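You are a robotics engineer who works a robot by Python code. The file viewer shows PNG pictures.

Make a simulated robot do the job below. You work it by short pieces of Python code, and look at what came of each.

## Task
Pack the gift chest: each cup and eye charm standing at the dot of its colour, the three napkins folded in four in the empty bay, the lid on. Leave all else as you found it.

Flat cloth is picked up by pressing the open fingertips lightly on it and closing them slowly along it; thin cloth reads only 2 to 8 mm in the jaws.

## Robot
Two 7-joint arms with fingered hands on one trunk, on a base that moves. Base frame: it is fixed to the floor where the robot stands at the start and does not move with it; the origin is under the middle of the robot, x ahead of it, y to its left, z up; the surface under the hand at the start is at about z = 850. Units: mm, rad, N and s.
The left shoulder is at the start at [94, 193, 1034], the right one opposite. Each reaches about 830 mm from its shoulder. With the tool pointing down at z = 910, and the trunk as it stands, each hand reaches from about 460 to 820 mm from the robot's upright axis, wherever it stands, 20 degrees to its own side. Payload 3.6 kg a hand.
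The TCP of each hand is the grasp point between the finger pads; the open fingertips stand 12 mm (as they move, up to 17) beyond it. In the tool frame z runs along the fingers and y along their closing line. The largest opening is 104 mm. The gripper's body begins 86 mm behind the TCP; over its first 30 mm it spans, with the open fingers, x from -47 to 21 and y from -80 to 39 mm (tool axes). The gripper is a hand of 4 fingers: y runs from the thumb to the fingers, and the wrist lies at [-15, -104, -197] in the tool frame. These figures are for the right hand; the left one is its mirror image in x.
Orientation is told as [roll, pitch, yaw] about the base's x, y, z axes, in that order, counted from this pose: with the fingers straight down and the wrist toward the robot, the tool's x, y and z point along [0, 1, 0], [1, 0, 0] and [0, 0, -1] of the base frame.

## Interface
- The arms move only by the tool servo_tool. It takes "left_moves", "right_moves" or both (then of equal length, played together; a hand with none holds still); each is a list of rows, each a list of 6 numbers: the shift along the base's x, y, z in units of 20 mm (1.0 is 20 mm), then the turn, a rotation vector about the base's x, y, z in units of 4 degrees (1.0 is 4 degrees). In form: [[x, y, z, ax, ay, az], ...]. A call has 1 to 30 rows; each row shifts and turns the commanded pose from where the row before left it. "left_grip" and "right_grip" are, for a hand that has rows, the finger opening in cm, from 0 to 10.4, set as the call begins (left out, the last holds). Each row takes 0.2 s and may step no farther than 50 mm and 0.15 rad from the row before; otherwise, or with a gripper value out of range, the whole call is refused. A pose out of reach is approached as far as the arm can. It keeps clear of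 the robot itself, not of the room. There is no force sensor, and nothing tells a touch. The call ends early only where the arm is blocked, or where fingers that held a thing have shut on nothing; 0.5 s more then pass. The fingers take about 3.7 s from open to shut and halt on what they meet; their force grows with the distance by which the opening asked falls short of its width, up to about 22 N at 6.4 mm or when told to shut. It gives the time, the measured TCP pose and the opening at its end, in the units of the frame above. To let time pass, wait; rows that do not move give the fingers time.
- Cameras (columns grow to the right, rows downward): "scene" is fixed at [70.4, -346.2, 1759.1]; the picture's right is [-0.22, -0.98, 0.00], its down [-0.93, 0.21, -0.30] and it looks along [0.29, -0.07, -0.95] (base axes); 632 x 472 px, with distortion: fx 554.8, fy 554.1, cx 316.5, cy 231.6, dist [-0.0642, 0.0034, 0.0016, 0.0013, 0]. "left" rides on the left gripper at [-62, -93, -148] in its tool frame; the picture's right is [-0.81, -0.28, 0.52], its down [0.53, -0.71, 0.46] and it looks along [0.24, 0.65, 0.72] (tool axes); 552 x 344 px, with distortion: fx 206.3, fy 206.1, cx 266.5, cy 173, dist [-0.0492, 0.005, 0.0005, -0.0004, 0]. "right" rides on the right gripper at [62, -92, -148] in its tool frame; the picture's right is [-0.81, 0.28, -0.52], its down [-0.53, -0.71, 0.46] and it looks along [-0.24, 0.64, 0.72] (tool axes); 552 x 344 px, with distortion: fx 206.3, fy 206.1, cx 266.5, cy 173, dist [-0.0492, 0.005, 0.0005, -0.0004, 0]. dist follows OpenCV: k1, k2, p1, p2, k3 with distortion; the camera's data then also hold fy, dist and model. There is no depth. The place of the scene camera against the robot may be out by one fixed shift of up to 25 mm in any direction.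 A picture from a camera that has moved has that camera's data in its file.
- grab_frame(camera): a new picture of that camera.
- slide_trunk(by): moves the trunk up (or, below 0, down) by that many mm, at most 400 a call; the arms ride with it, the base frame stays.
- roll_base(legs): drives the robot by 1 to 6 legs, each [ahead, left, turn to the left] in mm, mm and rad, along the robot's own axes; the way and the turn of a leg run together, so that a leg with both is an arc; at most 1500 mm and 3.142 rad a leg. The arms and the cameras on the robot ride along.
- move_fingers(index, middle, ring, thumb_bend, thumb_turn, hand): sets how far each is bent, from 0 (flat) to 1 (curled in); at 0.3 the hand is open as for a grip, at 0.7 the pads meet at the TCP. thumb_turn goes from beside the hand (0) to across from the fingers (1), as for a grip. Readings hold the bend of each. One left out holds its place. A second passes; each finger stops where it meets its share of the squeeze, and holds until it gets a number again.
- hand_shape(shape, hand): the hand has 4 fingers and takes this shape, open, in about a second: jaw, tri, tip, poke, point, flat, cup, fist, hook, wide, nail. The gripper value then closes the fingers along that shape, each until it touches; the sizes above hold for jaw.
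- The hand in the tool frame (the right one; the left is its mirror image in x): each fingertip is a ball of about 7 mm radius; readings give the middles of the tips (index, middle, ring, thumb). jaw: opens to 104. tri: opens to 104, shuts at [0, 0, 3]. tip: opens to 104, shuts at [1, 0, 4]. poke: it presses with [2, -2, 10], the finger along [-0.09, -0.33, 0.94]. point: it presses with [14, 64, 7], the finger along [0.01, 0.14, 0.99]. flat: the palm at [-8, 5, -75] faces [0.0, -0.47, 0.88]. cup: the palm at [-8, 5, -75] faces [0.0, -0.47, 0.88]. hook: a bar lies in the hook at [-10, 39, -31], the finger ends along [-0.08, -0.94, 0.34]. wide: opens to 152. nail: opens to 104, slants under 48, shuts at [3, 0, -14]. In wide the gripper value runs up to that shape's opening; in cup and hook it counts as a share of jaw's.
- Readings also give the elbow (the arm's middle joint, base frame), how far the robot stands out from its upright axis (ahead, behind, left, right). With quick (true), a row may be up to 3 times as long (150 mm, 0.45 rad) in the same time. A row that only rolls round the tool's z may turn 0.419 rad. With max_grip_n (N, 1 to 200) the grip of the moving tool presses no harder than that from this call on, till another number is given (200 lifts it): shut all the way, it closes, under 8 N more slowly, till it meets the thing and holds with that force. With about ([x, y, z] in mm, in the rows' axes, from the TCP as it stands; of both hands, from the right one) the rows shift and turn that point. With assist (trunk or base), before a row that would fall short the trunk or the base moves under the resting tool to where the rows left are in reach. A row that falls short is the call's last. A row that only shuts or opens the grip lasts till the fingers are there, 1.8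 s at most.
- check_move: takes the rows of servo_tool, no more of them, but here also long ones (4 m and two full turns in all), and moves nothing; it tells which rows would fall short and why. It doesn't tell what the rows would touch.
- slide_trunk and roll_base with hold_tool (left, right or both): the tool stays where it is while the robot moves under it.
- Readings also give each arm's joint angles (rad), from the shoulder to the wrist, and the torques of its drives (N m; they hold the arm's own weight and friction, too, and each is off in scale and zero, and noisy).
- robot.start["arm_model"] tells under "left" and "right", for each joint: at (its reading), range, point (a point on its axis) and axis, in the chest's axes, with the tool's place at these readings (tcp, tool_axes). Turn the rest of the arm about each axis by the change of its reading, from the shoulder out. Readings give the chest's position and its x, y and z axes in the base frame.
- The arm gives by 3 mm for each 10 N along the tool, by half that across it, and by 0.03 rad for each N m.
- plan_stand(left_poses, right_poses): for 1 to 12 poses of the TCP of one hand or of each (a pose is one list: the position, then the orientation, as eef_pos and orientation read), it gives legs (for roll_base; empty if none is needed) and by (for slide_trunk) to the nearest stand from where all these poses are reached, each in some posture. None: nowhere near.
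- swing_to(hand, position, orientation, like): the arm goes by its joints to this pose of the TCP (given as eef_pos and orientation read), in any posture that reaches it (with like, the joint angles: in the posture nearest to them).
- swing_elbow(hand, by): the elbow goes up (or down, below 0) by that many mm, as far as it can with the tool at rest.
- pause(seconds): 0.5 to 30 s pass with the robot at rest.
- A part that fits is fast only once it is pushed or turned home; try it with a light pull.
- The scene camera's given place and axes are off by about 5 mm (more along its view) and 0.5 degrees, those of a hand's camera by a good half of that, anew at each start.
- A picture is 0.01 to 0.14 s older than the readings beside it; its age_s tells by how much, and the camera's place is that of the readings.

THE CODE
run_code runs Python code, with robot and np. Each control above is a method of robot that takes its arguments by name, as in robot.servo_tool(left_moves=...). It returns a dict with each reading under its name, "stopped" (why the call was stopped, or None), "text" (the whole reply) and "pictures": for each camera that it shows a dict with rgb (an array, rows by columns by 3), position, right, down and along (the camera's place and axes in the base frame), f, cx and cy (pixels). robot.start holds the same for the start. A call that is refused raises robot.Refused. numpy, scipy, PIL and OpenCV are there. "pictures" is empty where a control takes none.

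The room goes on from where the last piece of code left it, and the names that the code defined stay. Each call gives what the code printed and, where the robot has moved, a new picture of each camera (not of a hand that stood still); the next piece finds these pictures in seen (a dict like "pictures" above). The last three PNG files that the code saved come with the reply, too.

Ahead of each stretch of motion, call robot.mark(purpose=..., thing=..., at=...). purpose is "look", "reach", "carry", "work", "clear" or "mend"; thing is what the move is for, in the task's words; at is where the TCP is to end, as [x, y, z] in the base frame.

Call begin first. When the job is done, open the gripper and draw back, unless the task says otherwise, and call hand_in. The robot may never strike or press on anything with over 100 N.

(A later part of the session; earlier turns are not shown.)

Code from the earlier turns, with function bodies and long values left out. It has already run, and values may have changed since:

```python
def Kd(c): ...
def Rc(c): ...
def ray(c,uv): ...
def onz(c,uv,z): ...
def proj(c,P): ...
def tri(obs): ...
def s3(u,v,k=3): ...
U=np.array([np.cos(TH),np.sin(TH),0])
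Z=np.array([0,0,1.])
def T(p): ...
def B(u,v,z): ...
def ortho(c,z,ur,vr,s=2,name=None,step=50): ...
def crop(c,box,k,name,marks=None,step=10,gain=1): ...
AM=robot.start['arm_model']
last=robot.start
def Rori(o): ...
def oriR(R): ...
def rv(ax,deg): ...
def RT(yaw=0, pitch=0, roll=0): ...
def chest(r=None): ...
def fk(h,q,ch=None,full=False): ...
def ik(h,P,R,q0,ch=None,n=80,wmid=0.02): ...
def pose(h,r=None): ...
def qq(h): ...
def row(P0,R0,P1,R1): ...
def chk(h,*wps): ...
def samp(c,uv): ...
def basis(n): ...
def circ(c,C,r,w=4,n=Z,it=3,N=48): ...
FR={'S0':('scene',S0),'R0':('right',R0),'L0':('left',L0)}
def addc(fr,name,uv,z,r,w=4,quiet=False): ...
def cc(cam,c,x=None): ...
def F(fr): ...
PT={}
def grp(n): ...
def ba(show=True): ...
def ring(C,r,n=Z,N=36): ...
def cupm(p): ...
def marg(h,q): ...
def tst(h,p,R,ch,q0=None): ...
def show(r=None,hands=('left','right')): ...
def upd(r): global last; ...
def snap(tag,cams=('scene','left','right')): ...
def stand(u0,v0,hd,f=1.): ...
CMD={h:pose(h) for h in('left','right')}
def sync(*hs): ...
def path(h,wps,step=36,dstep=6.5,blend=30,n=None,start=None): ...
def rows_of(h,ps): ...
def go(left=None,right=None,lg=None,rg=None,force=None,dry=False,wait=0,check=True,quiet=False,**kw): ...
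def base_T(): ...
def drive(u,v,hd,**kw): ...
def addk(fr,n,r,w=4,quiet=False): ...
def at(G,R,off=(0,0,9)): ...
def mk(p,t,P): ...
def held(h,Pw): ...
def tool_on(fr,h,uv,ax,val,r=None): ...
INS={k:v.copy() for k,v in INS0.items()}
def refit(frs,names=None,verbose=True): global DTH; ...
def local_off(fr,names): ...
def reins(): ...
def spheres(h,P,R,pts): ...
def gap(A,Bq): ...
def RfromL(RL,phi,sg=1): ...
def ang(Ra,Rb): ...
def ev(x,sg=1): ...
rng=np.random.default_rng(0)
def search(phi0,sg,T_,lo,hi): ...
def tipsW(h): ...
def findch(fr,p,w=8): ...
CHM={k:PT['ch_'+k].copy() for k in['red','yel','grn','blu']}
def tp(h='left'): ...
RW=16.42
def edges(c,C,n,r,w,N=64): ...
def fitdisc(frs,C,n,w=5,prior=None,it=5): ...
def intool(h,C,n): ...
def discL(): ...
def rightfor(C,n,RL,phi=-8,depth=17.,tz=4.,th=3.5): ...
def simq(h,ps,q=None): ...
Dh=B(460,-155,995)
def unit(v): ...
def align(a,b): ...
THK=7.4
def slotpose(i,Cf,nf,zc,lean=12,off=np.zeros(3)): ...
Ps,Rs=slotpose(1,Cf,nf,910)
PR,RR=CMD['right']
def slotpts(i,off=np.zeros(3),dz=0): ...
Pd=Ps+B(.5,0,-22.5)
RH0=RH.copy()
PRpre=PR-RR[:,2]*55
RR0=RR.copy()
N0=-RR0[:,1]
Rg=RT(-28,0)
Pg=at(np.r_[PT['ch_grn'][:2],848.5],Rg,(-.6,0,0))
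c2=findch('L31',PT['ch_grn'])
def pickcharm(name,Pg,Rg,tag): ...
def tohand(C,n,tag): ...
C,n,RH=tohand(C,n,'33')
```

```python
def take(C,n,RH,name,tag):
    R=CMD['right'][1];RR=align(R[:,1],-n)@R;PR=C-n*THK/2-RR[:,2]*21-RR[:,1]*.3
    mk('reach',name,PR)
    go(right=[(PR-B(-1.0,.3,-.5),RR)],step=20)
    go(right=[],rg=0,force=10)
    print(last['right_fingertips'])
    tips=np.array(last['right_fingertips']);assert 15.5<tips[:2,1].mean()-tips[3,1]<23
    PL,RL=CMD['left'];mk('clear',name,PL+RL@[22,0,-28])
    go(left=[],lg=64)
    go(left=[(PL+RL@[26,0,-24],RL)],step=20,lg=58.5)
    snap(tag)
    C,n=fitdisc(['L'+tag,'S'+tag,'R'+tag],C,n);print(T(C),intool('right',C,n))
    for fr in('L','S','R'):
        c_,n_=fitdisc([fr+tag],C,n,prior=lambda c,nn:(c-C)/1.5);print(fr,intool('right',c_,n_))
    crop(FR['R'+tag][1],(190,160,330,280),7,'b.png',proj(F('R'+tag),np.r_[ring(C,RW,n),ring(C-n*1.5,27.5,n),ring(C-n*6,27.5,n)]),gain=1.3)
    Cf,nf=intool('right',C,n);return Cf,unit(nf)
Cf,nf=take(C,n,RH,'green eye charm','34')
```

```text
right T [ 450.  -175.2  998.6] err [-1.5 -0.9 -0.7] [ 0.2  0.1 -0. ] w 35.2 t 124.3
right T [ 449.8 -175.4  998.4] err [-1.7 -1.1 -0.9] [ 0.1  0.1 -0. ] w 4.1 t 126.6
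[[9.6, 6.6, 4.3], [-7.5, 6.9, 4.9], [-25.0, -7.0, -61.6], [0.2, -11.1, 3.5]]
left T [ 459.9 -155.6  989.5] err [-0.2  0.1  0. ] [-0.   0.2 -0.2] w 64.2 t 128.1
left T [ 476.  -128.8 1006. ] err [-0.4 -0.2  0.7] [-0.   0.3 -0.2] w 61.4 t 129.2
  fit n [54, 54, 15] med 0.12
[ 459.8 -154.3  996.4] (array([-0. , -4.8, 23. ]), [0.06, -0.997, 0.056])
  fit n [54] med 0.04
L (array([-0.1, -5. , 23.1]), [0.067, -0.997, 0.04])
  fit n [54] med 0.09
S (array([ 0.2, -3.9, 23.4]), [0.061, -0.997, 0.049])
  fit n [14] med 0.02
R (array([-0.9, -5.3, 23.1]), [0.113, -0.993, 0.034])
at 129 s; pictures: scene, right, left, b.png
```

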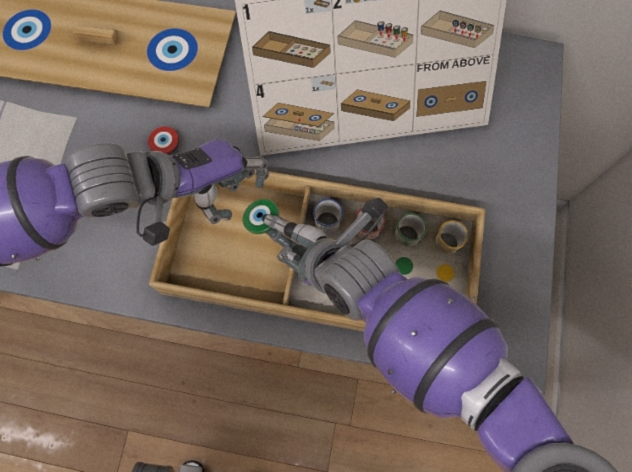

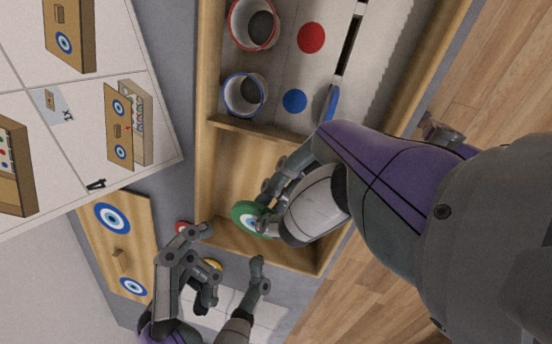

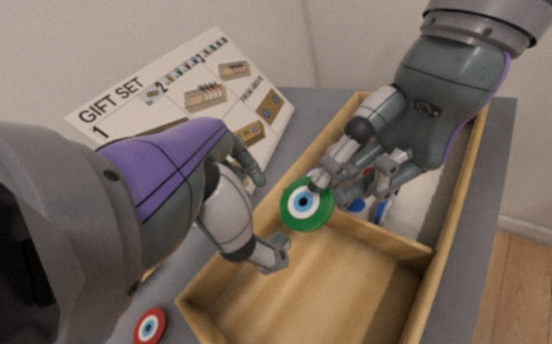

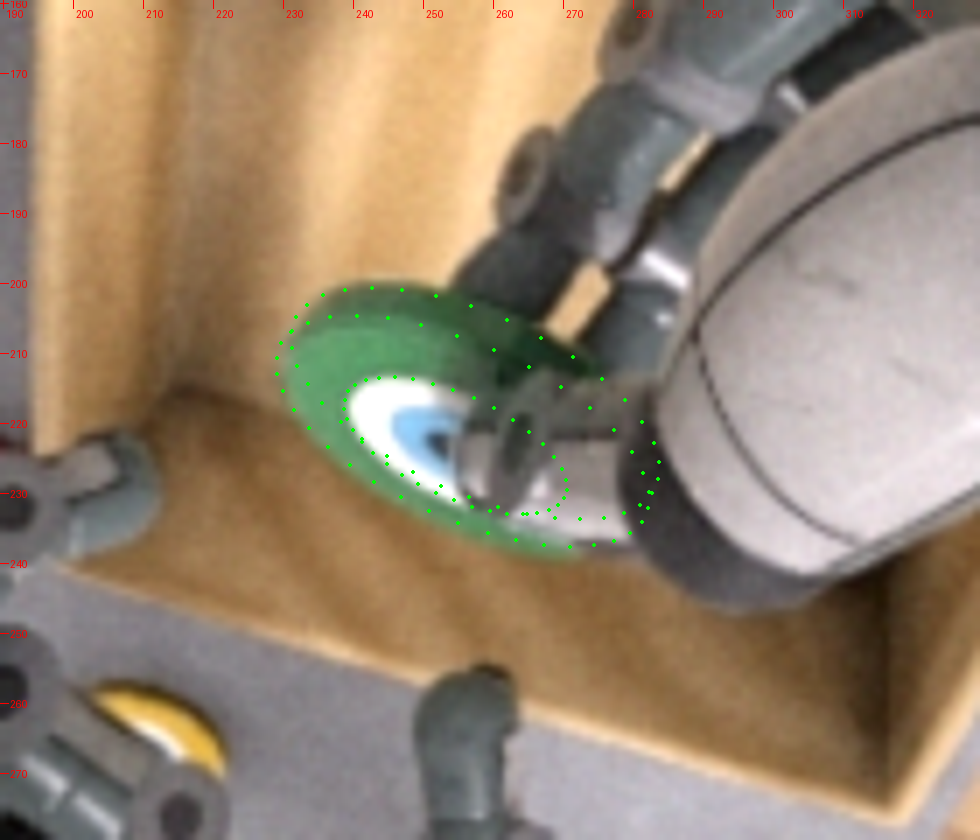

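```python
def hover(i,name,tag,lean=10):
    Ps,Rs=slotpose(i,Cf,nf,910.5,lean)
    mk('carry',name,Ps-Z*23);PR,RR=CMD['right']
    go(right=[(PR-RR[:,2]*35,RR),(Ps+Z*55,Rs),(Ps,Rs,22)],blend=20)
    snap(tag);P,R=pose('right');C=P+R@Cf;n=R@nf
    print('model mid',T(C-n*THK/2),'slot',T(INS['s%d'%i]),'Lcam',T(F('L'+tag)['position']),last['right_fingertips'])
    c=F('R'+tag);uv=proj(c,INS['s%d'%i]).round().astype(int)
    crop(FR['R'+tag][1],(200,170,320,270),9,'a.png',proj(c,np.r_[ring(C,RW,n,24),ring(C-n*1.3,27.6,n,36),ring(C-n*6.1,27.6,n,36),slotpts(i)]),gain=1.4)
    c=F('L'+tag);uv=proj(c,C).round().astype(int)
    crop(FR['L'+tag][1],(uv[0]-40,uv[1]-40,uv[0]+40,uv[1]+50),11,'b.png',proj(c,np.r_[ring(C-n*1.3,27.6,n,24),ring(C-n*6.1,27.6,n,24),slotpts(i)]),gain=1.4)
    return Ps,Rs
Ps,Rs=hover(3,'green eye charm','35')
```

```text
right T [ 418.5 -388.8  933. ] err [-1.6 -0.5  0.1] [ 0.3  0.2 -0.2] w 3.0 t 134.5
model mid [ 416.  -385.1  910.6] slot [ 417.7 -384.7  876.3] Lcam [ 369.7  -74.1 1150.7] [[8.9, 7.1, 4.3], [-10.1, 5.6, 4.2], [-25.2, -3.9, -66.1], [-0.3, -12.4, 2.7]]
at 135 s; pictures: scene, right, a.png, b.png
```

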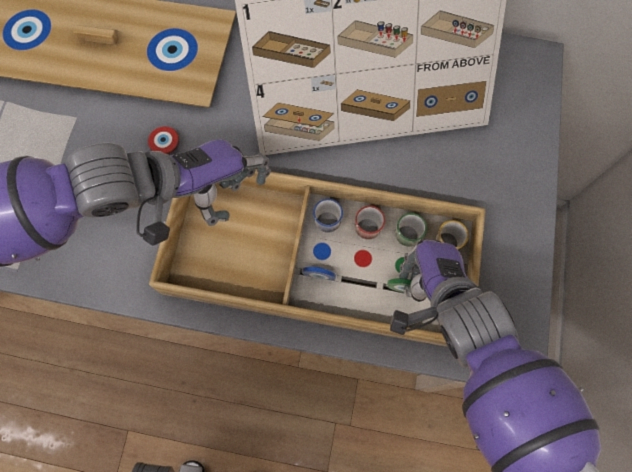

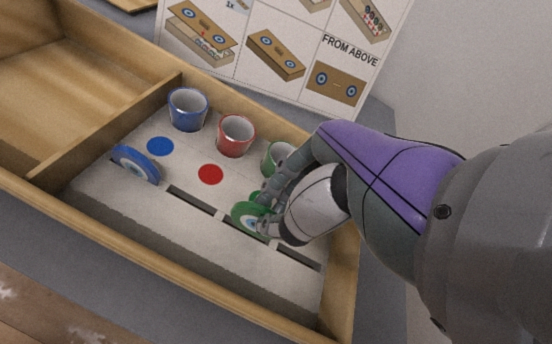

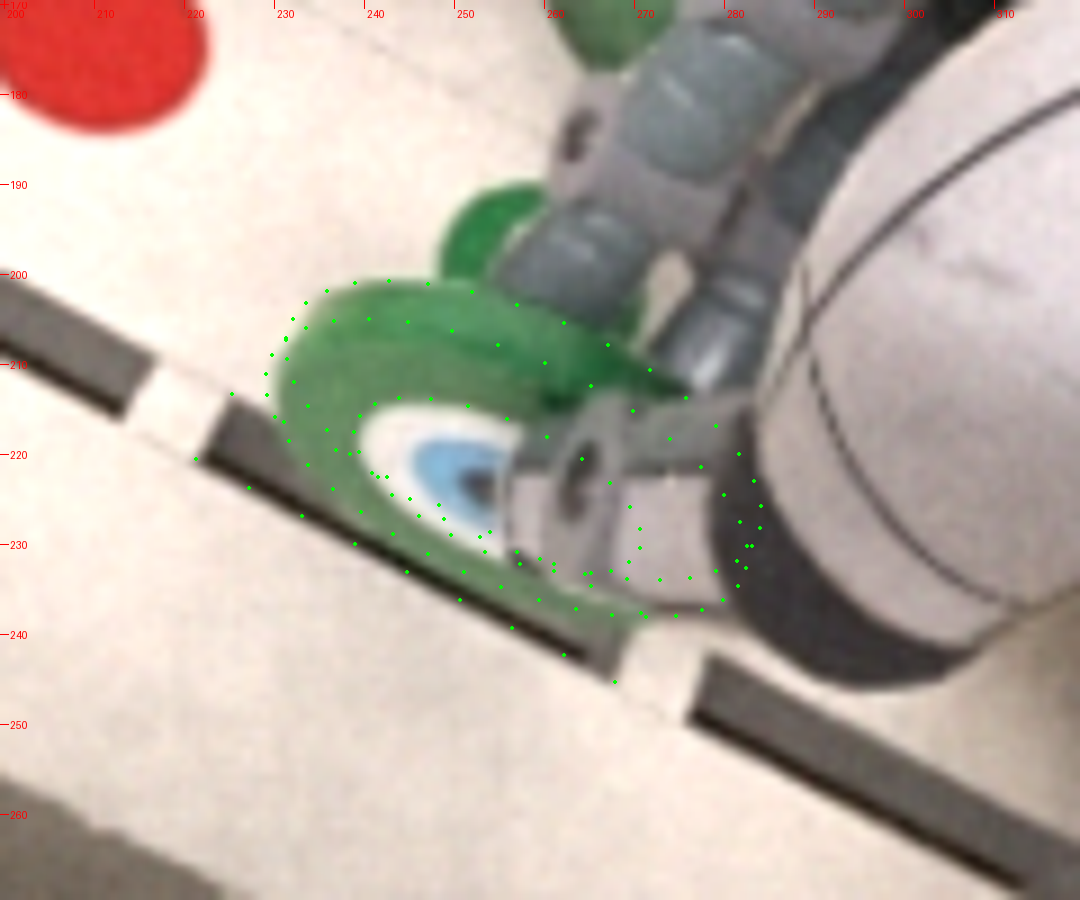

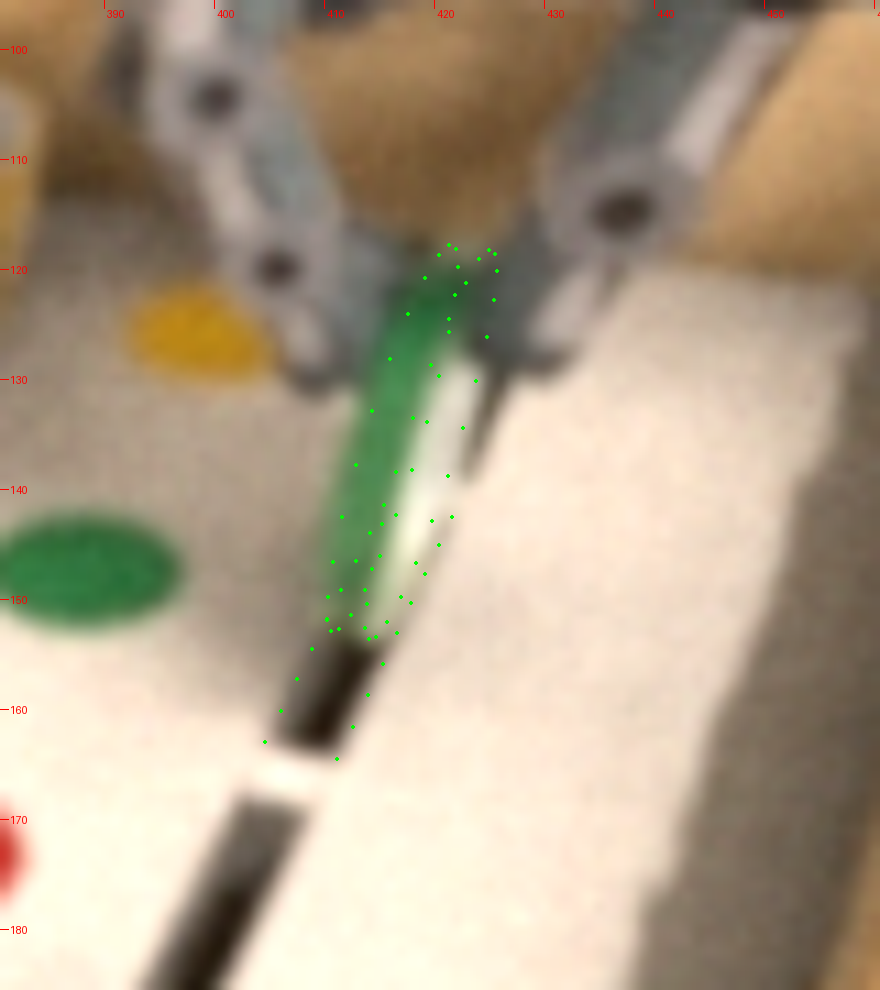

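```python
def insert(Ps,Rs,d,tag,i):
    go(right=[(Ps+d-Z*3,Rs,3),(Ps+d-Z*23.3,Rs,7)],blend=0)
    P,R=pose('right');C=P+R@Cf;n=R@nf;print('model mid',T(C-n*THK/2),last['right_fingertips'])
    snap(tag,('right',))
    crop(FR['R'+tag][1],(200,170,320,270),7,'a.png',proj(F('R'+tag),np.r_[ring(C,RW,n,24),slotpts(i)]),gain=1.2)
insert(Ps,Rs,B(1.3,.3,0),'36',3)
```

```text
right T [ 420.  -388.4  909.3] err [-1.4 -0.5 -0.3] [ 0.3  0.2 -0.2] w 3.0 t 136.2
model mid [ 417.5 -384.8  886.9] [[8.9, 7.1, 4.3], [-10.1, 5.6, 4.2], [-25.2, -3.9, -66.1], [-0.3, -12.4, 2.7]]
at 136 s; pictures: scene, right, a.png
```

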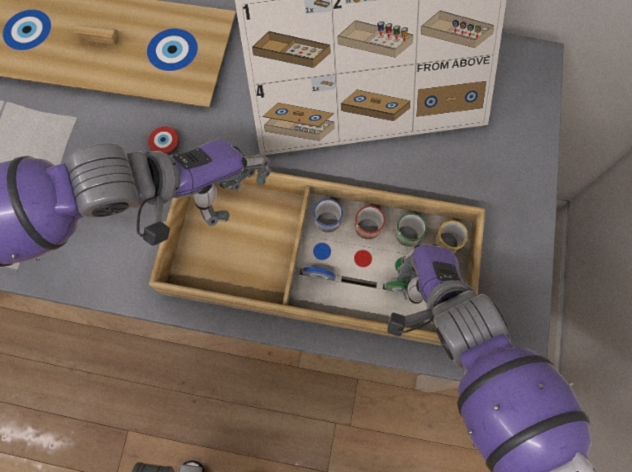

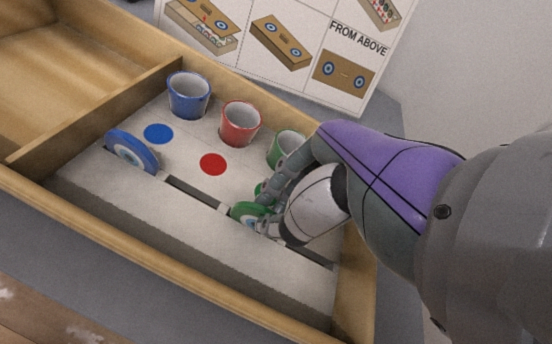

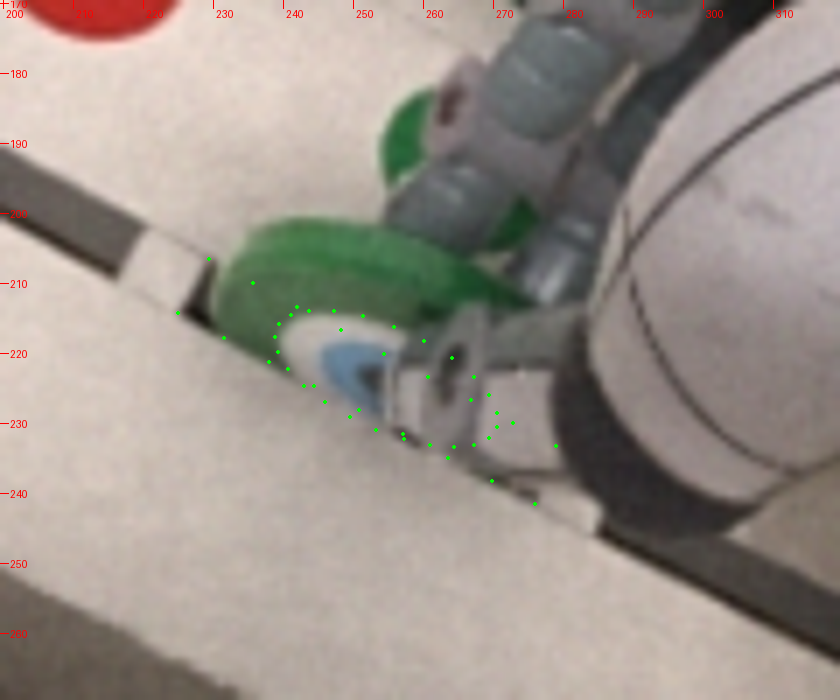

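```python
def release_next(name,key,nname,tag):
    Pd,Rs=CMD['right'];mk('clear',name,Pd+Z*45)
    go(right=[],rg=22)
    go(right=[(Pd+Z*45,Rs)],step=22,rg=34)
    Rg=RT(-28,0);Pg=at(np.r_[PT['ch_'+key][:2],848.5],Rg,(-.6,0,0));mk('reach',nname,Pg)
    go(left=[(np.r_[(.35*CMD['left'][0]+.65*Pg)[:2],985],RT(-30,3,-6)),(Pg+Z*75,Rg),(Pg+Z*18,Rg,25)],right=[(Pd+B(0,-5,90),Rs),(PRpre,RR0)],lg=58.,blend=25);tp()
    snap(tag,('left',));c2=findch('L'+tag,PT['ch_'+key]);o=intool('left',c2,Z)[0];print(o)
    return Pg+Rg@[o[0]+.6,o[1],0],Rg
Pg,Rg=release_next('green eye charm','red','red eye charm','37')
assert 56<last['left_gripper_width']<62
C,n=pickcharm('red eye charm',Pg,Rg,'38')
```

```text
right T [ 420.1 -388.4  909.6] err [-1.3 -0.4 -0. ] [ 0.3  0.2 -0.2] w 21.6 t 137.6
right T [ 420.1 -388.6  954.2] err [-1.3 -0.7 -0.4] [ 0.3  0.2 -0.2] w 31.7 t 138.7
left T [616.5  71.8 866.9] err [ 0.2 -0.7  0.4] [-0.2  0.  -0.2] w 58.4 t 143.5
right T [ 425.9 -222.3 1012.7] err [-1.2 -1.1 -0.6] [-0.1 -0.  -0. ] w 31.7 t 143.5
   tips [[647.7, 54.6, 872.9], [583.2, 89.5, 873.2]] [[-0.4, 35.7, -5.9], [-0.2, -37.6, -6.4]]
L37 charm [615.6  71.5 857. ] 16.5 0.05
[-0.7 -0.7  9.9]
left T [615.9  72.2 852.4] err [ 0.2 -0.6  3.9] [-0.2  0.  -0.2] w 58.2 t 144.6
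   tips [[647.1, 55.0, 858.4], [582.6, 89.9, 858.7]] [[-0.4, 35.7, -5.9], [-0.2, -37.6, -6.4]]
left T [616.3  71.8 847.4] err [ 0.6 -1.   4.4] [-0.4 -0.1 -0.2] w 52.9 t 145.8
   tips [[643.3, 55.4, 857.2], [586.6, 87.4, 859.7]] [[-1.7, 31.6, -9.6], [-0.3, -33.5, -12.5]]
left T [615.6  72.8 881.5] err [-0.1 -0.   1. ] [-0.3 -0.1 -0.2] w 44.2 t 147.5
   tips [[638.8, 58.7, 894.7], [590.7, 86.2, 893.2]] [[-1.5, 27.1, -13.1], [0.0, -28.3, -11.8]]
  fit n [5, 64] med 0.33
[589.7  48.7 912.9] (array([-33.6, -11.3, -31.3]), [0.112, 0.057, -0.992])
at 147 s; pictures: scene, right, left, a.png
```

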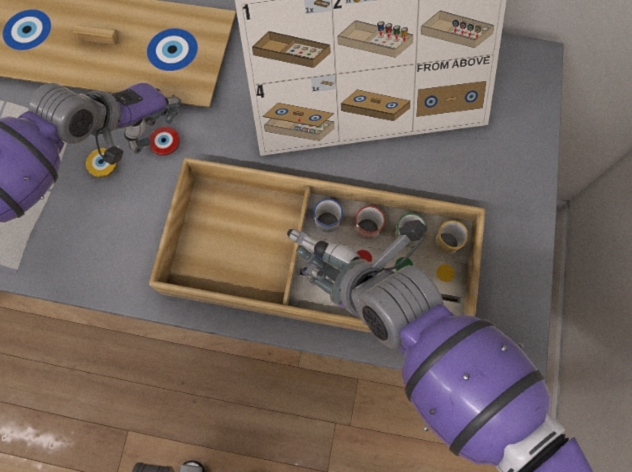

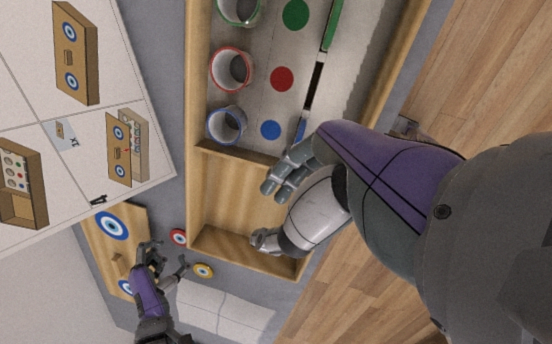

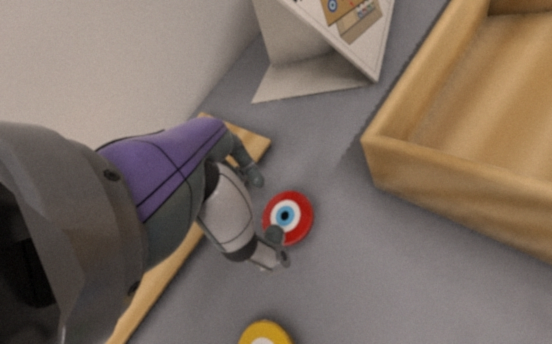

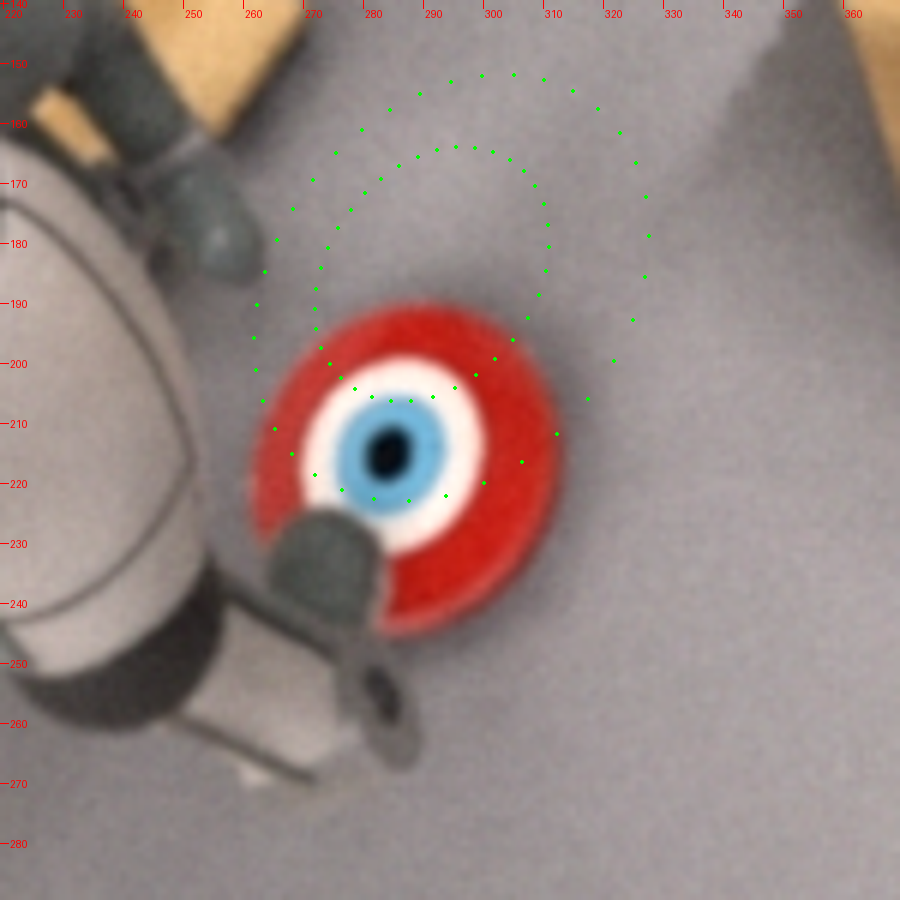

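```python
mk('mend','red eye charm',Pg)
c1=findch('S38',PT['ch_red']);c2=findch('L38',c1);cr=(c1+c2)/2
def pickcharm(name,Pg,Rg,tag):
    go(left=[(Pg,Rg)],step=9);tp()
    go(left=[(Pg-Z*5.5,Rg)],lg=45,force=7,n=2,wait=2);tp()
    mk('carry',name,Dh)
    go(left=[(Pg+Z*6,Rg,1.8),(Pg+Z*12,Rg,5),(Pg+Z*28,Rg,12)],blend=0);tp()
    assert last['left_gripper_width']>49,'not held'
    snap(tag,('left','scene'));P,R=pose('left')
    C,n=fitdisc(['L'+tag,'S'+tag],P+R@[-1,0,-5],R@unit([-.1,0,-1]),w=7,it=7)
    print(T(C),intool('left',C,n))
    crop(FR['L'+tag][1],(220,140,370,290),6,'a.png',proj(F('L'+tag),np.r_[ring(C,RW,n),ring(C-n*1.5,27.5,n)]),gain=1.3)
    return C,n
Pg=at(np.r_[cr[:2],848.5],Rg,(-.3,0,0))
go(left=[(Pg+Z*18,Rg)],lg=58.5,step=8);tp()
C,n=pickcharm('red eye charm',Pg,Rg,'39')
```

```text
S38 charm [615.2  70.4 857. ] 16.37 0.14
L38 charm [615.  70. 857.] 16.47 0.11
left T [614.9  70.7 867. ] err [-0.4  0.3  0.5] [-0.3 -0.  -0.2] w 58.4 t 148.4
   tips [[645.7, 54.4, 872.7], [582.2, 88.4, 873.9]] [[0.2, 34.9, -5.6], [0.1, -37.1, -7.0]]
left T [615.5  70.5 852.3] err [0.2 0.1 3.8] [-0.3 -0.1 -0.2] w 58.2 t 149.5
   tips [[646.3, 54.2, 858.1], [582.8, 88.2, 859.1]] [[0.2, 34.9, -5.6], [0.1, -37.1, -7.0]]
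left T [616.   69.4 847.1] err [ 0.7 -1.   4.1] [-0.3 -0.1 -0.2] w 52.4 t 150.7
   tips [[644.7, 54.6, 858.5], [587.1, 85.4, 859.0]] [[0.5, 32.4, -11.2], [0.4, -32.9, -12.1]]
STOPPED time_s: 153.5
left_eef_pos: [592.7, -179.2, 877.0]
left_orientation: [-0.002, -0.004, -0.901]
left_gripper_width: 43.9
left_shape: nail
left_bend: [0.62, 0.93, 0.95, 0.4, 1.0]
left_fingertips: [[-1.1, 28.4, -13.2], [7.8, -3.8, -46.8], [24.5, -7.2, -54.9], [-1.2, -29.5, -13.5]]
left_joint angles: [1.672, 0.356, -1.339, 0.764, 1.377, -0.789, -0.157]
left_joint torques: [19.2, 0.76, 4.44, 1.6, 0.25, 0.55, -0.09]
left_elbow: [319.0, 95.0, 1122.0]
right_eef_pos: [302.5, -373.5, 1012.9]
right_orientation: [0.394, 1.244, -2.03]
right_gripper_width: 31.7
right_shape: tri
right_bend: [0.57, 0.57, 0.95,
Traceback (most recent call last):
  File "code57", line 17, in <module>
    C,n=pickcharm('red eye charm',Pg,Rg,'39')
        ~~~~~~~~~^^^^^^^^^^^^^^^^^^^^^^^^^^^^
  File "code57", line 8, in pickcharm
    go(left=[(Pg+Z*6,Rg,1.8),(Pg+Z*12,Rg,5),(Pg+Z*28,Rg,12)],blend=0);tp()
    ~~^^^^^^^^^^^^^^^^^^^^^^^^^^^^^^^^^^^^^^^^^^^^^^^^^^^^^^^^^^^^^^^
  File "code11", line 48, in go
    if r['stopped']: print('STOPPED',r['text'][:600]);sync(*W);raise RuntimeError('stopped')
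                                                               ^^^^^^^^^^^^^^^^^^^^^^^^^^^^^
RuntimeError: stopped
at 153 s; pictures: scene, left
```

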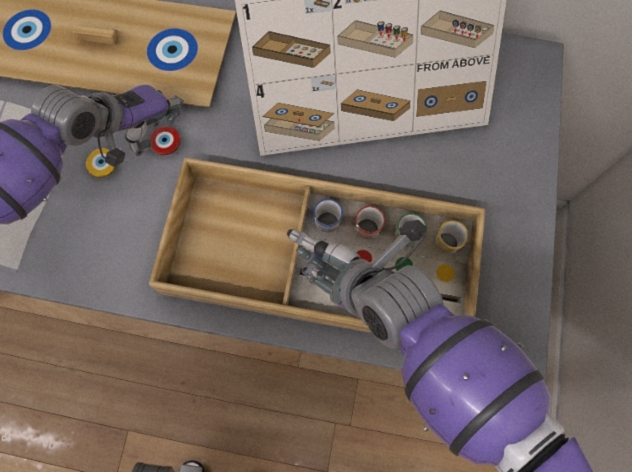

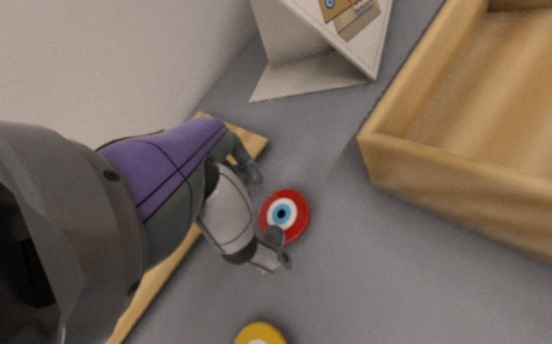

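```python
snap('39',('left','scene'));Rg=RT(-28,0)
mk('mend','red eye charm',Pg)
c1=findch('S39',cr);c2=findch('L39',c1);cr=(c1+c2)/2
def pickcharm(name,Pg,Rg,tag,f=4):
    go(left=[(Pg,Rg)],step=9);tp()
    go(left=[(Pg-Z*5,Rg)],lg=45,force=f,n=2,wait=3);tp()
    mk('carry',name,Dh)
    go(left=[(Pg+Z*18,Rg)],n=5);tp()
    assert last['left_gripper_width']>49,'not held'
    snap(tag,('left','scene'));P,R=pose('left')
    C,n=fitdisc(['L'+tag,'S'+tag],P+R@[-1,0,-5],R@unit([-.1,0,-1]),w=7,it=7)
    print(T(C),intool('left',C,n))
    crop(FR['L'+tag][1],(220,140,370,290),6,'a.png',proj(F('L'+tag),np.r_[ring(C,RW,n),ring(C-n*1.5,27.5,n)]),gain=1.3)
    return C,n
Pg=at(np.r_[cr[:2],848.5],Rg,(-.3,0,0))
go(left=[(Pg+Z*18,Rg)],lg=58.5,step=6);tp()
C,n=pickcharm('red eye charm',Pg,Rg,'40')
```

```text
S39 charm [616.1  69.1 857. ] 16.34 0.13
L39 charm [616.   68.9 857. ] 16.48 0.1
left T [616.5  68.7 866.6] err [ 0.3 -0.5  0.1] [-0.3 -0.  -0.2] w 58.4 t 154.3
   tips [[649.2, 50.8, 872.6], [583.3, 86.2, 873.3]] [[-0.3, 37.3, -5.8], [-0.3, -37.5, -6.8]]
left T [616.7  68.8 852.3] err [ 0.5 -0.5  3.8] [-0.3 -0.  -0.2] w 58.4 t 155.4
   tips [[649.4, 50.9, 858.3], [583.5, 86.3, 859.0]] [[-0.3, 37.3, -5.8], [-0.3, -37.5, -6.8]]
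left T [616.6  68.5 847. ] err [ 0.4 -0.7  3.5] [-0.3 -0.1 -0.1] w 52.4 t 156.5
   tips [[645.2, 53.0, 857.6], [587.6, 83.9, 858.0]] [[-0.2, 32.6, -10.4], [-0.1, -32.8, -11.2]]
left T [616.4  69.2 866.9] err [ 0.2 -0.   0.4] [-0.3  0.  -0.2] w 49.7 t 158.0
   tips [[642.3, 54.7, 879.8], [588.8, 82.9, 880.2]] [[-0.6, 29.7, -12.8], [-1.0, -30.8, -13.4]]
  fit n [56, 64] med 0.08
[616.2  68.1 857.8] (array([-1. ,  0.3,  9.1]), [0.003, -0.009, -1.0])
at 158 s; pictures: scene, left, a.png
```

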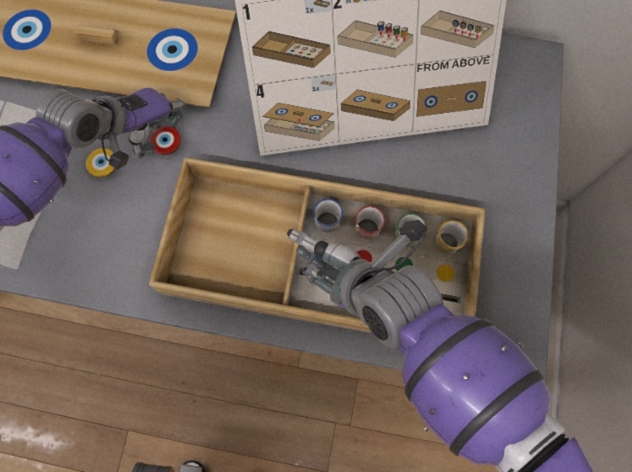

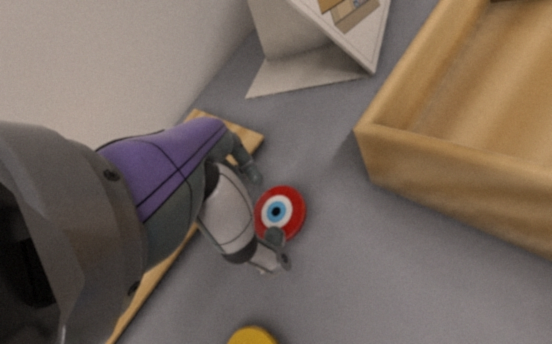

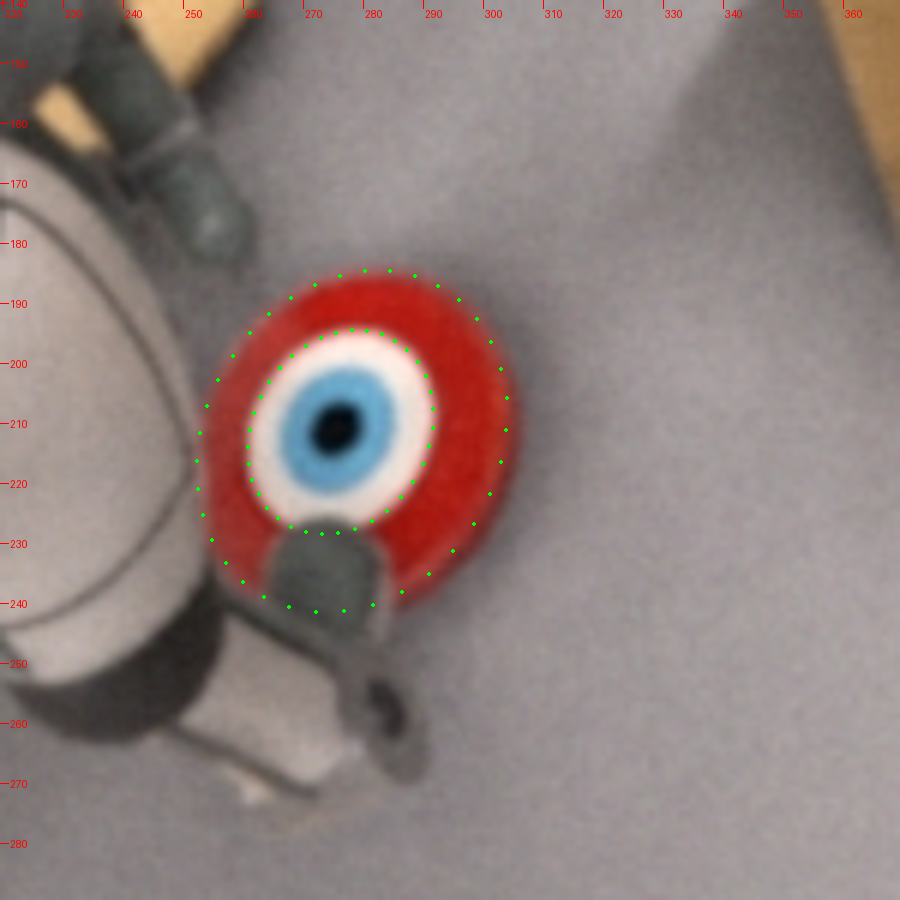

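```python
def Redge(a,dn=0):
    z=rv(Z,a)@U*np.cos(np.radians(dn))-Z*np.sin(np.radians(dn));y=-Z-z*(-Z@z);y=unit(y);return np.stack([np.cross(y,z),y,z],1)
def best(h,P,R,ch,N=25,q0=None):
    rg=np.array(AM[h]['range']);out=[]
    for k in range(N):
        q,e,a,pts=ik(h,P,R,(qq(h) if k==0 else rng.uniform(rg[:,0],rg[:,1])),ch,n=60)
        if e<1 and a<.5: out.append((round(float(np.linalg.norm(q-(qq(h) if q0 is None else q0))),2),round(float(marg(h,q)[0]),2),np.round(q,2).tolist(),T(pts[3]).round().tolist()))
    return sorted(out)[:2]
for st in[(-90,-62,1),(-190,-20,10),(-190,50,0),(-170,120,-10)]:
    ch=stand(*st);print(st)
    for a in(0,25,45):
        print('  R',a,best('right',B(285,80,854),Redge(a),ch,12))
    print('  s4',tst('right',B(418,-454,905),RT(0,0,10),ch))
for st in[(-90,-62,1),(-150,-200,0)]:
    ch=stand(*st);print(st)
    for a in(0,-25): print('  L',a,best('left',B(285,100,854),Redge(a),ch,12))
    for lean in(-20,-40): print('  s2',tst('left',B(418,-317,905),RT(0,0,lean),ch),'s4',tst('left',B(418,-454,905),RT(0,0,lean),ch))
ortho(F('S14'),850,(270,380),(-20,260),5,'a.png',10);ortho(F('L14'),850,(270,380),(-20,260),5,'b.png',10);ortho(F('L11'),850,(270,380),(-20,260),5,'c.png',10)
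```

```text
(-90, -62, 1)
  R 0 [(4.15, 0.21, [0.37, -0.19, -1.15, 1.69, 2.19, 1.4, 1.09], [-29.0, -165.0, 910.0]), (6.25, 0.31, [0.71, -0.1, -1.44, 1.69, -0.65, -1.67, -1.8], [64.0, -191.0, 917.0])]
  R 25 [(4.07, 0.31, [0.14, -0.09, -0.89, 1.96, 2.51, 0.98, 0.43], [-92.0, -200.0, 910.0]), (4.07, 0.31, [0.15, -0.09, -0.89, 1.96, 2.51, 0.98, 0.43], [-92.0, -201.0, 910.0])]
  R 45 [(3.31, 0.16, [-0.01, -0.24, -0.55, 2.05, -0.01, -0.93, 2.63], [-129.0, -165.0, 929.0]), (6.22, 0.46, [0.99, 0.39, -1.56, 2.05, -0.18, -1.08, -2.13], [137.0, -338.0, 958.0])]
  s4 ok 0.70/j1 q4=1.71 ez1253
(-190, -20, 10)
  R 0 [(3.96, 0.22, [0.39, -0.18, -0.71, 1.76, 2.29, 1.22, 0.87], [-98.0, -121.0, 907.0]), (3.96, 0.22, [0.39, -0.18, -0.71, 1.76, 2.29, 1.22, 0.87], [-98.0, -121.0, 907.0])]
  R 25 [(3.5, 0.02, [0.13, -0.38, -0.3, 1.97, -0.29, -0.85, 2.95], [-173.0, -84.0, 929.0]), (3.5, 0.02, [0.13, -0.38, -0.3, 1.97, -0.29, -0.85, 2.95], [-173.0, -84.0, 929.0])]
  R 45 [(3.09, 0.22, [0.24, -0.18, -0.22, 2.0, 0.22, -1.03, 2.59], [-135.0, -139.0, 906.0]), (3.09, 0.22, [0.24, -0.18, -0.22, 2.0, 0.22, -1.03, 2.59], [-135.0, -139.0, 906.0])]
  s4 ok 0.35/j1 q4=1.23 ez1224
(-190, 50, 0)
  R 0 [(3.96, 0.3, [0.35, -0.1, -0.73, 1.85, 2.42, 1.14, 0.73], [-129.0, -88.0, 902.0]), (3.96, 0.31, [0.36, -0.09, -0.74, 1.85, 2.42, 1.16, 0.75], [-126.0, -92.0, 902.0])]
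  R 25 [(3.32, 0.09, [0.14, -0.31, -0.29, 2.01, -0.07, -0.92, 2.75], [-184.0, -36.0, 921.0]), (6.04, 0.51, [0.88, 0.5, -1.26, 2.01, -0.17, -1.09, -2.11], [8.0, -264.0, 958.0])]
  R 45 [(2.99, 0.27, [0.27, -0.13, -0.21, 1.99, 0.4, -1.12, 2.45], [-145.0, -94.0, 902.0]), (4.89, 0.02, [1.88, 0.45, -2.39, 1.99, 2.84, 0.78, 1.98], [158.0, -257.0, 1158.0])]
  s4 X 2
(-170, 120, -10)
  R 0 [(4.01, 0.28, [0.21, -0.12, -0.64, 1.96, 2.55, 0.99, 0.43], [-175.0, -15.0, 906.0]), (5.99, 0.5, [1.22, 0.34, -1.71, 1.96, -0.19, -1.5, -1.55], [56.0, -190.0, 996.0])]
  R 25 [(3.15, 0.18, [0.14, -0.22, -0.3, 2.05, 0.14, -1.0, 2.61], [-186.0, 7.0, 913.0]), (3.15, 0.18, [0.14, -0.22, -0.3, 2.05, 0.14, -1.0, 2.61], [-186.0, 7.0, 913.0])]
  R 45 [(2.86, 0.42, [0.31, 0.02, -0.27, 1.99, 0.58, -1.16, 2.41], [-147.0, -74.0, 898.0]), (2.88, 0.39, [0.31, -0.02, -0.24, 1.99, 0.57, -1.18, 2.38], [-148.0, -65.0, 898.0])]
  s4 X 138
(-90, -62, 1)
  L 0 [(3.06, 0.16, [0.88, 0.92, -1.6, 2.36, -0.49, -1.45, -1.51], [58.0, 366.0, 1021.0]), (3.1, 0.16, [0.78, 0.92, -1.48, 2.36, -0.5, -1.42, -1.57], [41.0, 366.0, 1013.0])]
  L -25 [(3.11, 0.17, [0.89, 1.21, -1.56, 2.34, -0.51, -0.82, -1.64], [26.0, 417.0, 1089.0]), (3.12, 0.17, [0.87, 1.21, -1.53, 2.34, -0.51, -0.81, -1.65], [24.0, 417.0, 1088.0])]
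  s2 ok 0.19/j2 q4=1.25 ez1088 s4 X 252
  s2 ok 0.31/j2 q4=1.41 ez1001 s4 X 119
(-150, -200, 0)
  L 0 [(2.85, 0.3, [1.01, 1.32, -1.55, 2.22, -0.4, -0.93, -1.33], [-30.0, 291.0, 1125.0]), (2.87, 0.3, [0.94, 1.32, -1.47, 2.22, -0.39, -0.92, -1.35], [-34.0, 291.0, 1122.0])]
  L -25 [(3.08, 0.46, [0.91, 1.48, -1.41, 2.06, -0.77, -0.31, -1.19], [-57.0, 303.0, 1162.0]), (3.19, 0.46, [0.52, 1.46, -0.99, 2.06, -0.68, -0.28, -1.31], [-67.0, 303.0, 1154.0])]
  s2 ok 0.56/j2 q4=1.49 ez1050 s4 ok 0.14/j2 q4=0.96 ez1115
  s2 ok 0.67/j2 q4=1.56 ez1009 s4 ok 0.27/j2 q4=1.16 ez1032
at 158 s; pictures: a.png, b.png, c.png
```

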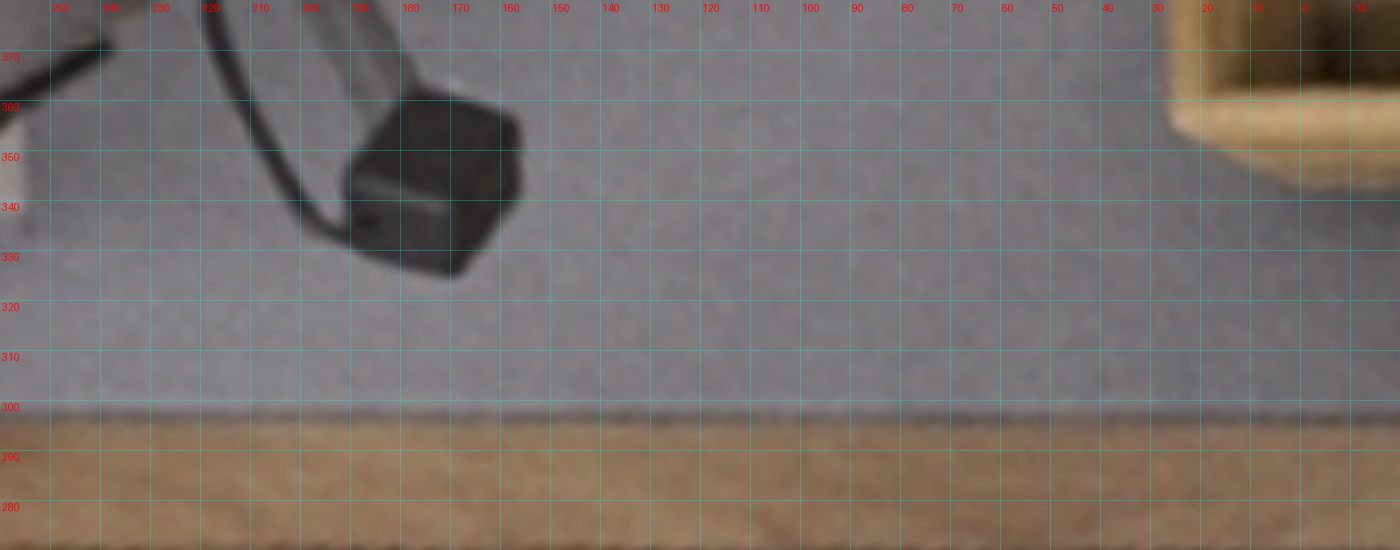

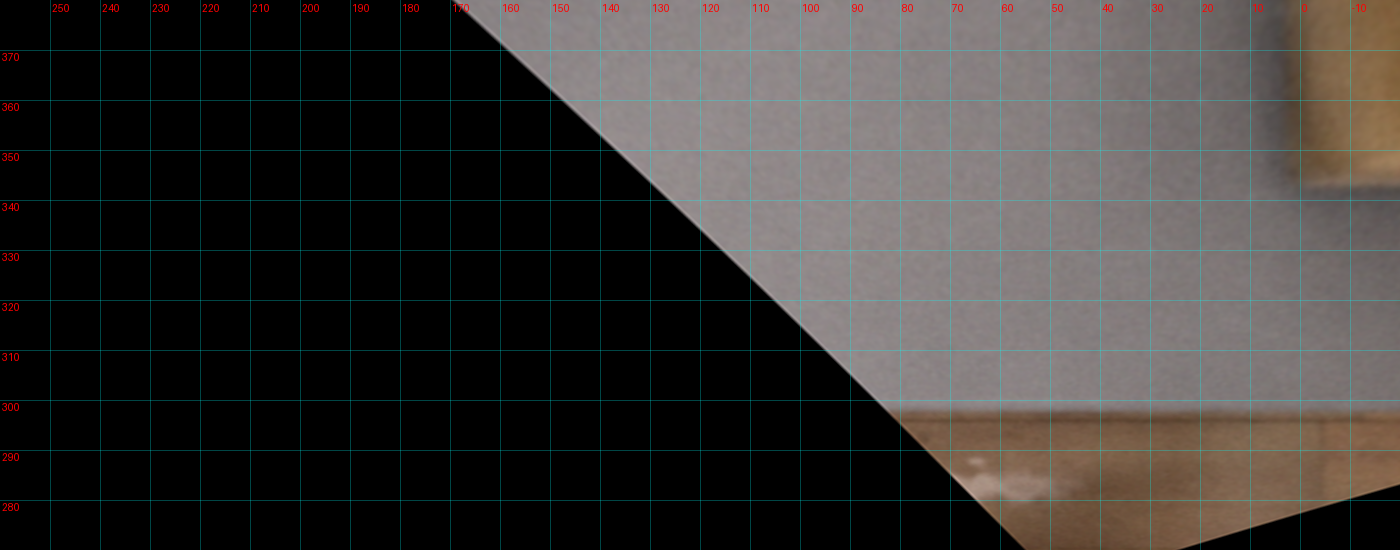

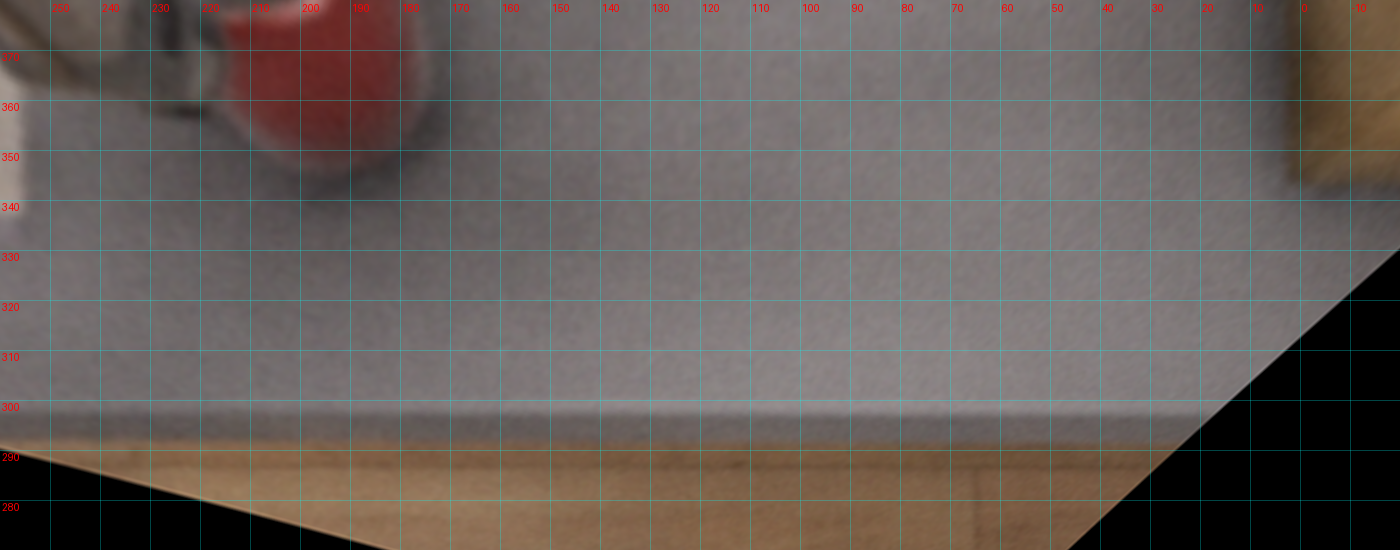

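```python
cr=findch('S40',cr)
Rc_=RT(-5,1);P0_=at(np.r_[cr[:2],862.3],Rc_,(0,0,0))
mk('mend','red eye charm',P0_)
go(left=[(P0_+Z*28,Rc_)],step=15)
upd(robot.hand_shape(shape='tri',hand='left'))
mk('clear','red eye charm',B(330,-520,1040))
go(left=[(P0_+Z*20,Rc_)],right=[(B(330,-520,1040),RT(10,10))],lg=66,step=40,dstep=7.5)
mk('reach','red eye charm',P0_)
go(left=[(P0_,Rc_)],step=10);print(T(tipsW('left')))
P1_=B(330,93,862.3)
mk('carry','red eye charm',B(304,95,862))
go(left=[],lg=54.5,force=4)
go(left=[(P1_,Rc_)],step=26);print(T(tipsW('left')),last['left_fingertips'])
snap('41',('left','scene'))
c2=findch('L41',np.r_[P1_[:2],857]);c1=findch('S41',c2);print(intool('left',c2,Z))
crop(FR['L41'][1],(220,140,400,300),6,'a.png',proj(F('L41'),np.r_[ring(c2,RW),ring(c2-Z*1.5,27.5),[B(297.7,v,850) for v in range(40,160,10)]]),gain=1.3)
```

```text
S40 charm [616.5  68.4 857. ] 16.36 0.12
STOPPED time_s: 158.6
left_eef_pos: [593.4, -181.0, 870.8]
left_orientation: [-0.002, -0.004, -0.826]
left_gripper_width: 44.4
left_shape: nail
left_bend: [0.61, 0.93, 0.95, 0.4, 1.0]
left_fingertips: [[-0.9, 30.6, -13.3], [7.5, -4.5, -48.0], [25.3, -6.8, -54.8], [-0.2, -30.1, -14.8]]
left_joint angles: [1.66, 0.351, -1.346, 0.78, 1.29, -0.773, -0.019]
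left_joint torques: [19.47, 1.37, 4.26, 2.05, 0.14, 0.55, 0.08]
left_elbow: [318.0, 94.0, 1118.0]
right_eef_pos: [302.4, -373.4, 1013.0]
right_orientation: [0.394, 1.244, -2.028]
right_gripper_width: 31.7
right_shape: tri
right_bend: [0.57, 0.57, 0.95, 
Traceback (most recent call last):
  File "code60", line 5, in <module>
    go(left=[(P0_+Z*28,Rc_)],step=15)
    ~~^^^^^^^^^^^^^^^^^^^^^^^^^^^^^^^
  File "code11", line 48, in go
    if r['stopped']: print('STOPPED',r['text'][:600]);sync(*W);raise RuntimeError('stopped')
                                                               ^^^^^^^^^^^^^^^^^^^^^^^^^^^^^
RuntimeError: stopped
at 159 s; pictures: scene, left
```

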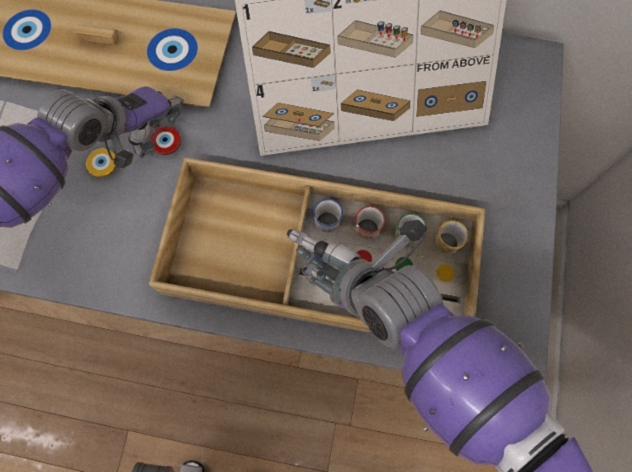

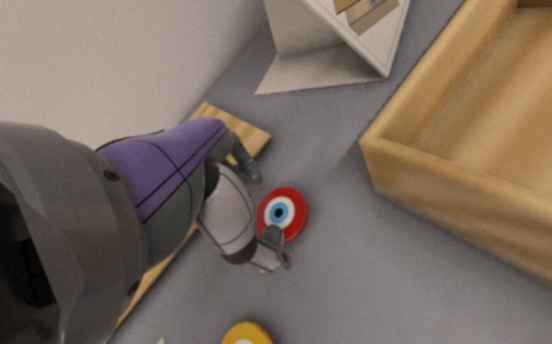

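```python
mk('mend','red eye charm',P0_)
go(left=[(P0_+Z*28,Rc_)],step=15,lg=60)
upd(robot.hand_shape(shape='tri',hand='left'))
go(left=[(P0_+Z*20,Rc_)],right=[(B(330,-520,1040),RT(10,10))],lg=66,step=40,dstep=7.5)
go(left=[(P0_,Rc_)],step=10);print(T(tipsW('left')))
P1_=B(330,93,862.3)
mk('carry','red eye charm',B(304,95,862))
go(left=[],lg=54.5,force=4)
go(left=[(P1_,Rc_)],step=26);print(T(tipsW('left')),last['left_fingertips'])
snap('41',('left','scene'))
c2=findch('L41',np.r_[P1_[:2],857]);c1=findch('S41',c2);print(intool('left',c2,Z))
crop(FR['L41'][1],(220,140,400,300),6,'a.png',proj(F('L41'),np.r_[ring(c2,RW),ring(c2-Z*1.5,27.5),[B(297.7,v,850) for v in range(40,160,10)]]),gain=1.3)
```

```text
left T [616.8  69.  890.4] err [0.3 0.7 0.1] [0.  0.  0.1] w 60.3 t 159.9
left T [616.6  68.7 883. ] err [0.1 0.4 0.7] [ 0.1  0.  -0. ] w 67.4 t 165.3
right T [ 328.5 -522.6 1039.1] err [-1.5 -2.6 -0.9] [-0.  -0.1 -0. ] w 31.7 t 165.3
left T [616.4  68.7 862.6] err [-0.1  0.3  0.3] [ 0.1  0.  -0. ] w 67.4 t 166.4
[[655.5  56.1 859. ]
 [657.2  73.9 859.7]
 [611.   94.4 917.3]
 [575.9  72.4 859.2]]
left T [616.5  68.5 862.9] err [-0.   0.1  0.6] [ 0.1  0.  -0. ] w 53.4 t 167.4
left T [330.1  94.1 863. ] err [0.1 1.1 0.7] [ 0.1 -0.  -0. ] w 54.7 t 170.4
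[[363.8  82.3 859.2]
 [365.6 100.4 859.3]
 [324.5 119.5 918. ]
 [295.3  96.7 859.6]] [[-8.8, 34.6, 4.4], [9.4, 34.8, 4.3], [24.9, -6.8, -55.1], [-0.5, -34.9, 2.8]]
L41 charm [332.   93.6 857. ] 16.35 0.12
S41 charm [332.2  93.4 857. ] 16.36 0.11
(array([-0.3,  1.9,  6. ]), [0.002, 0.017, -1.0])
at 170 s; pictures: scene, right, left, a.png
```

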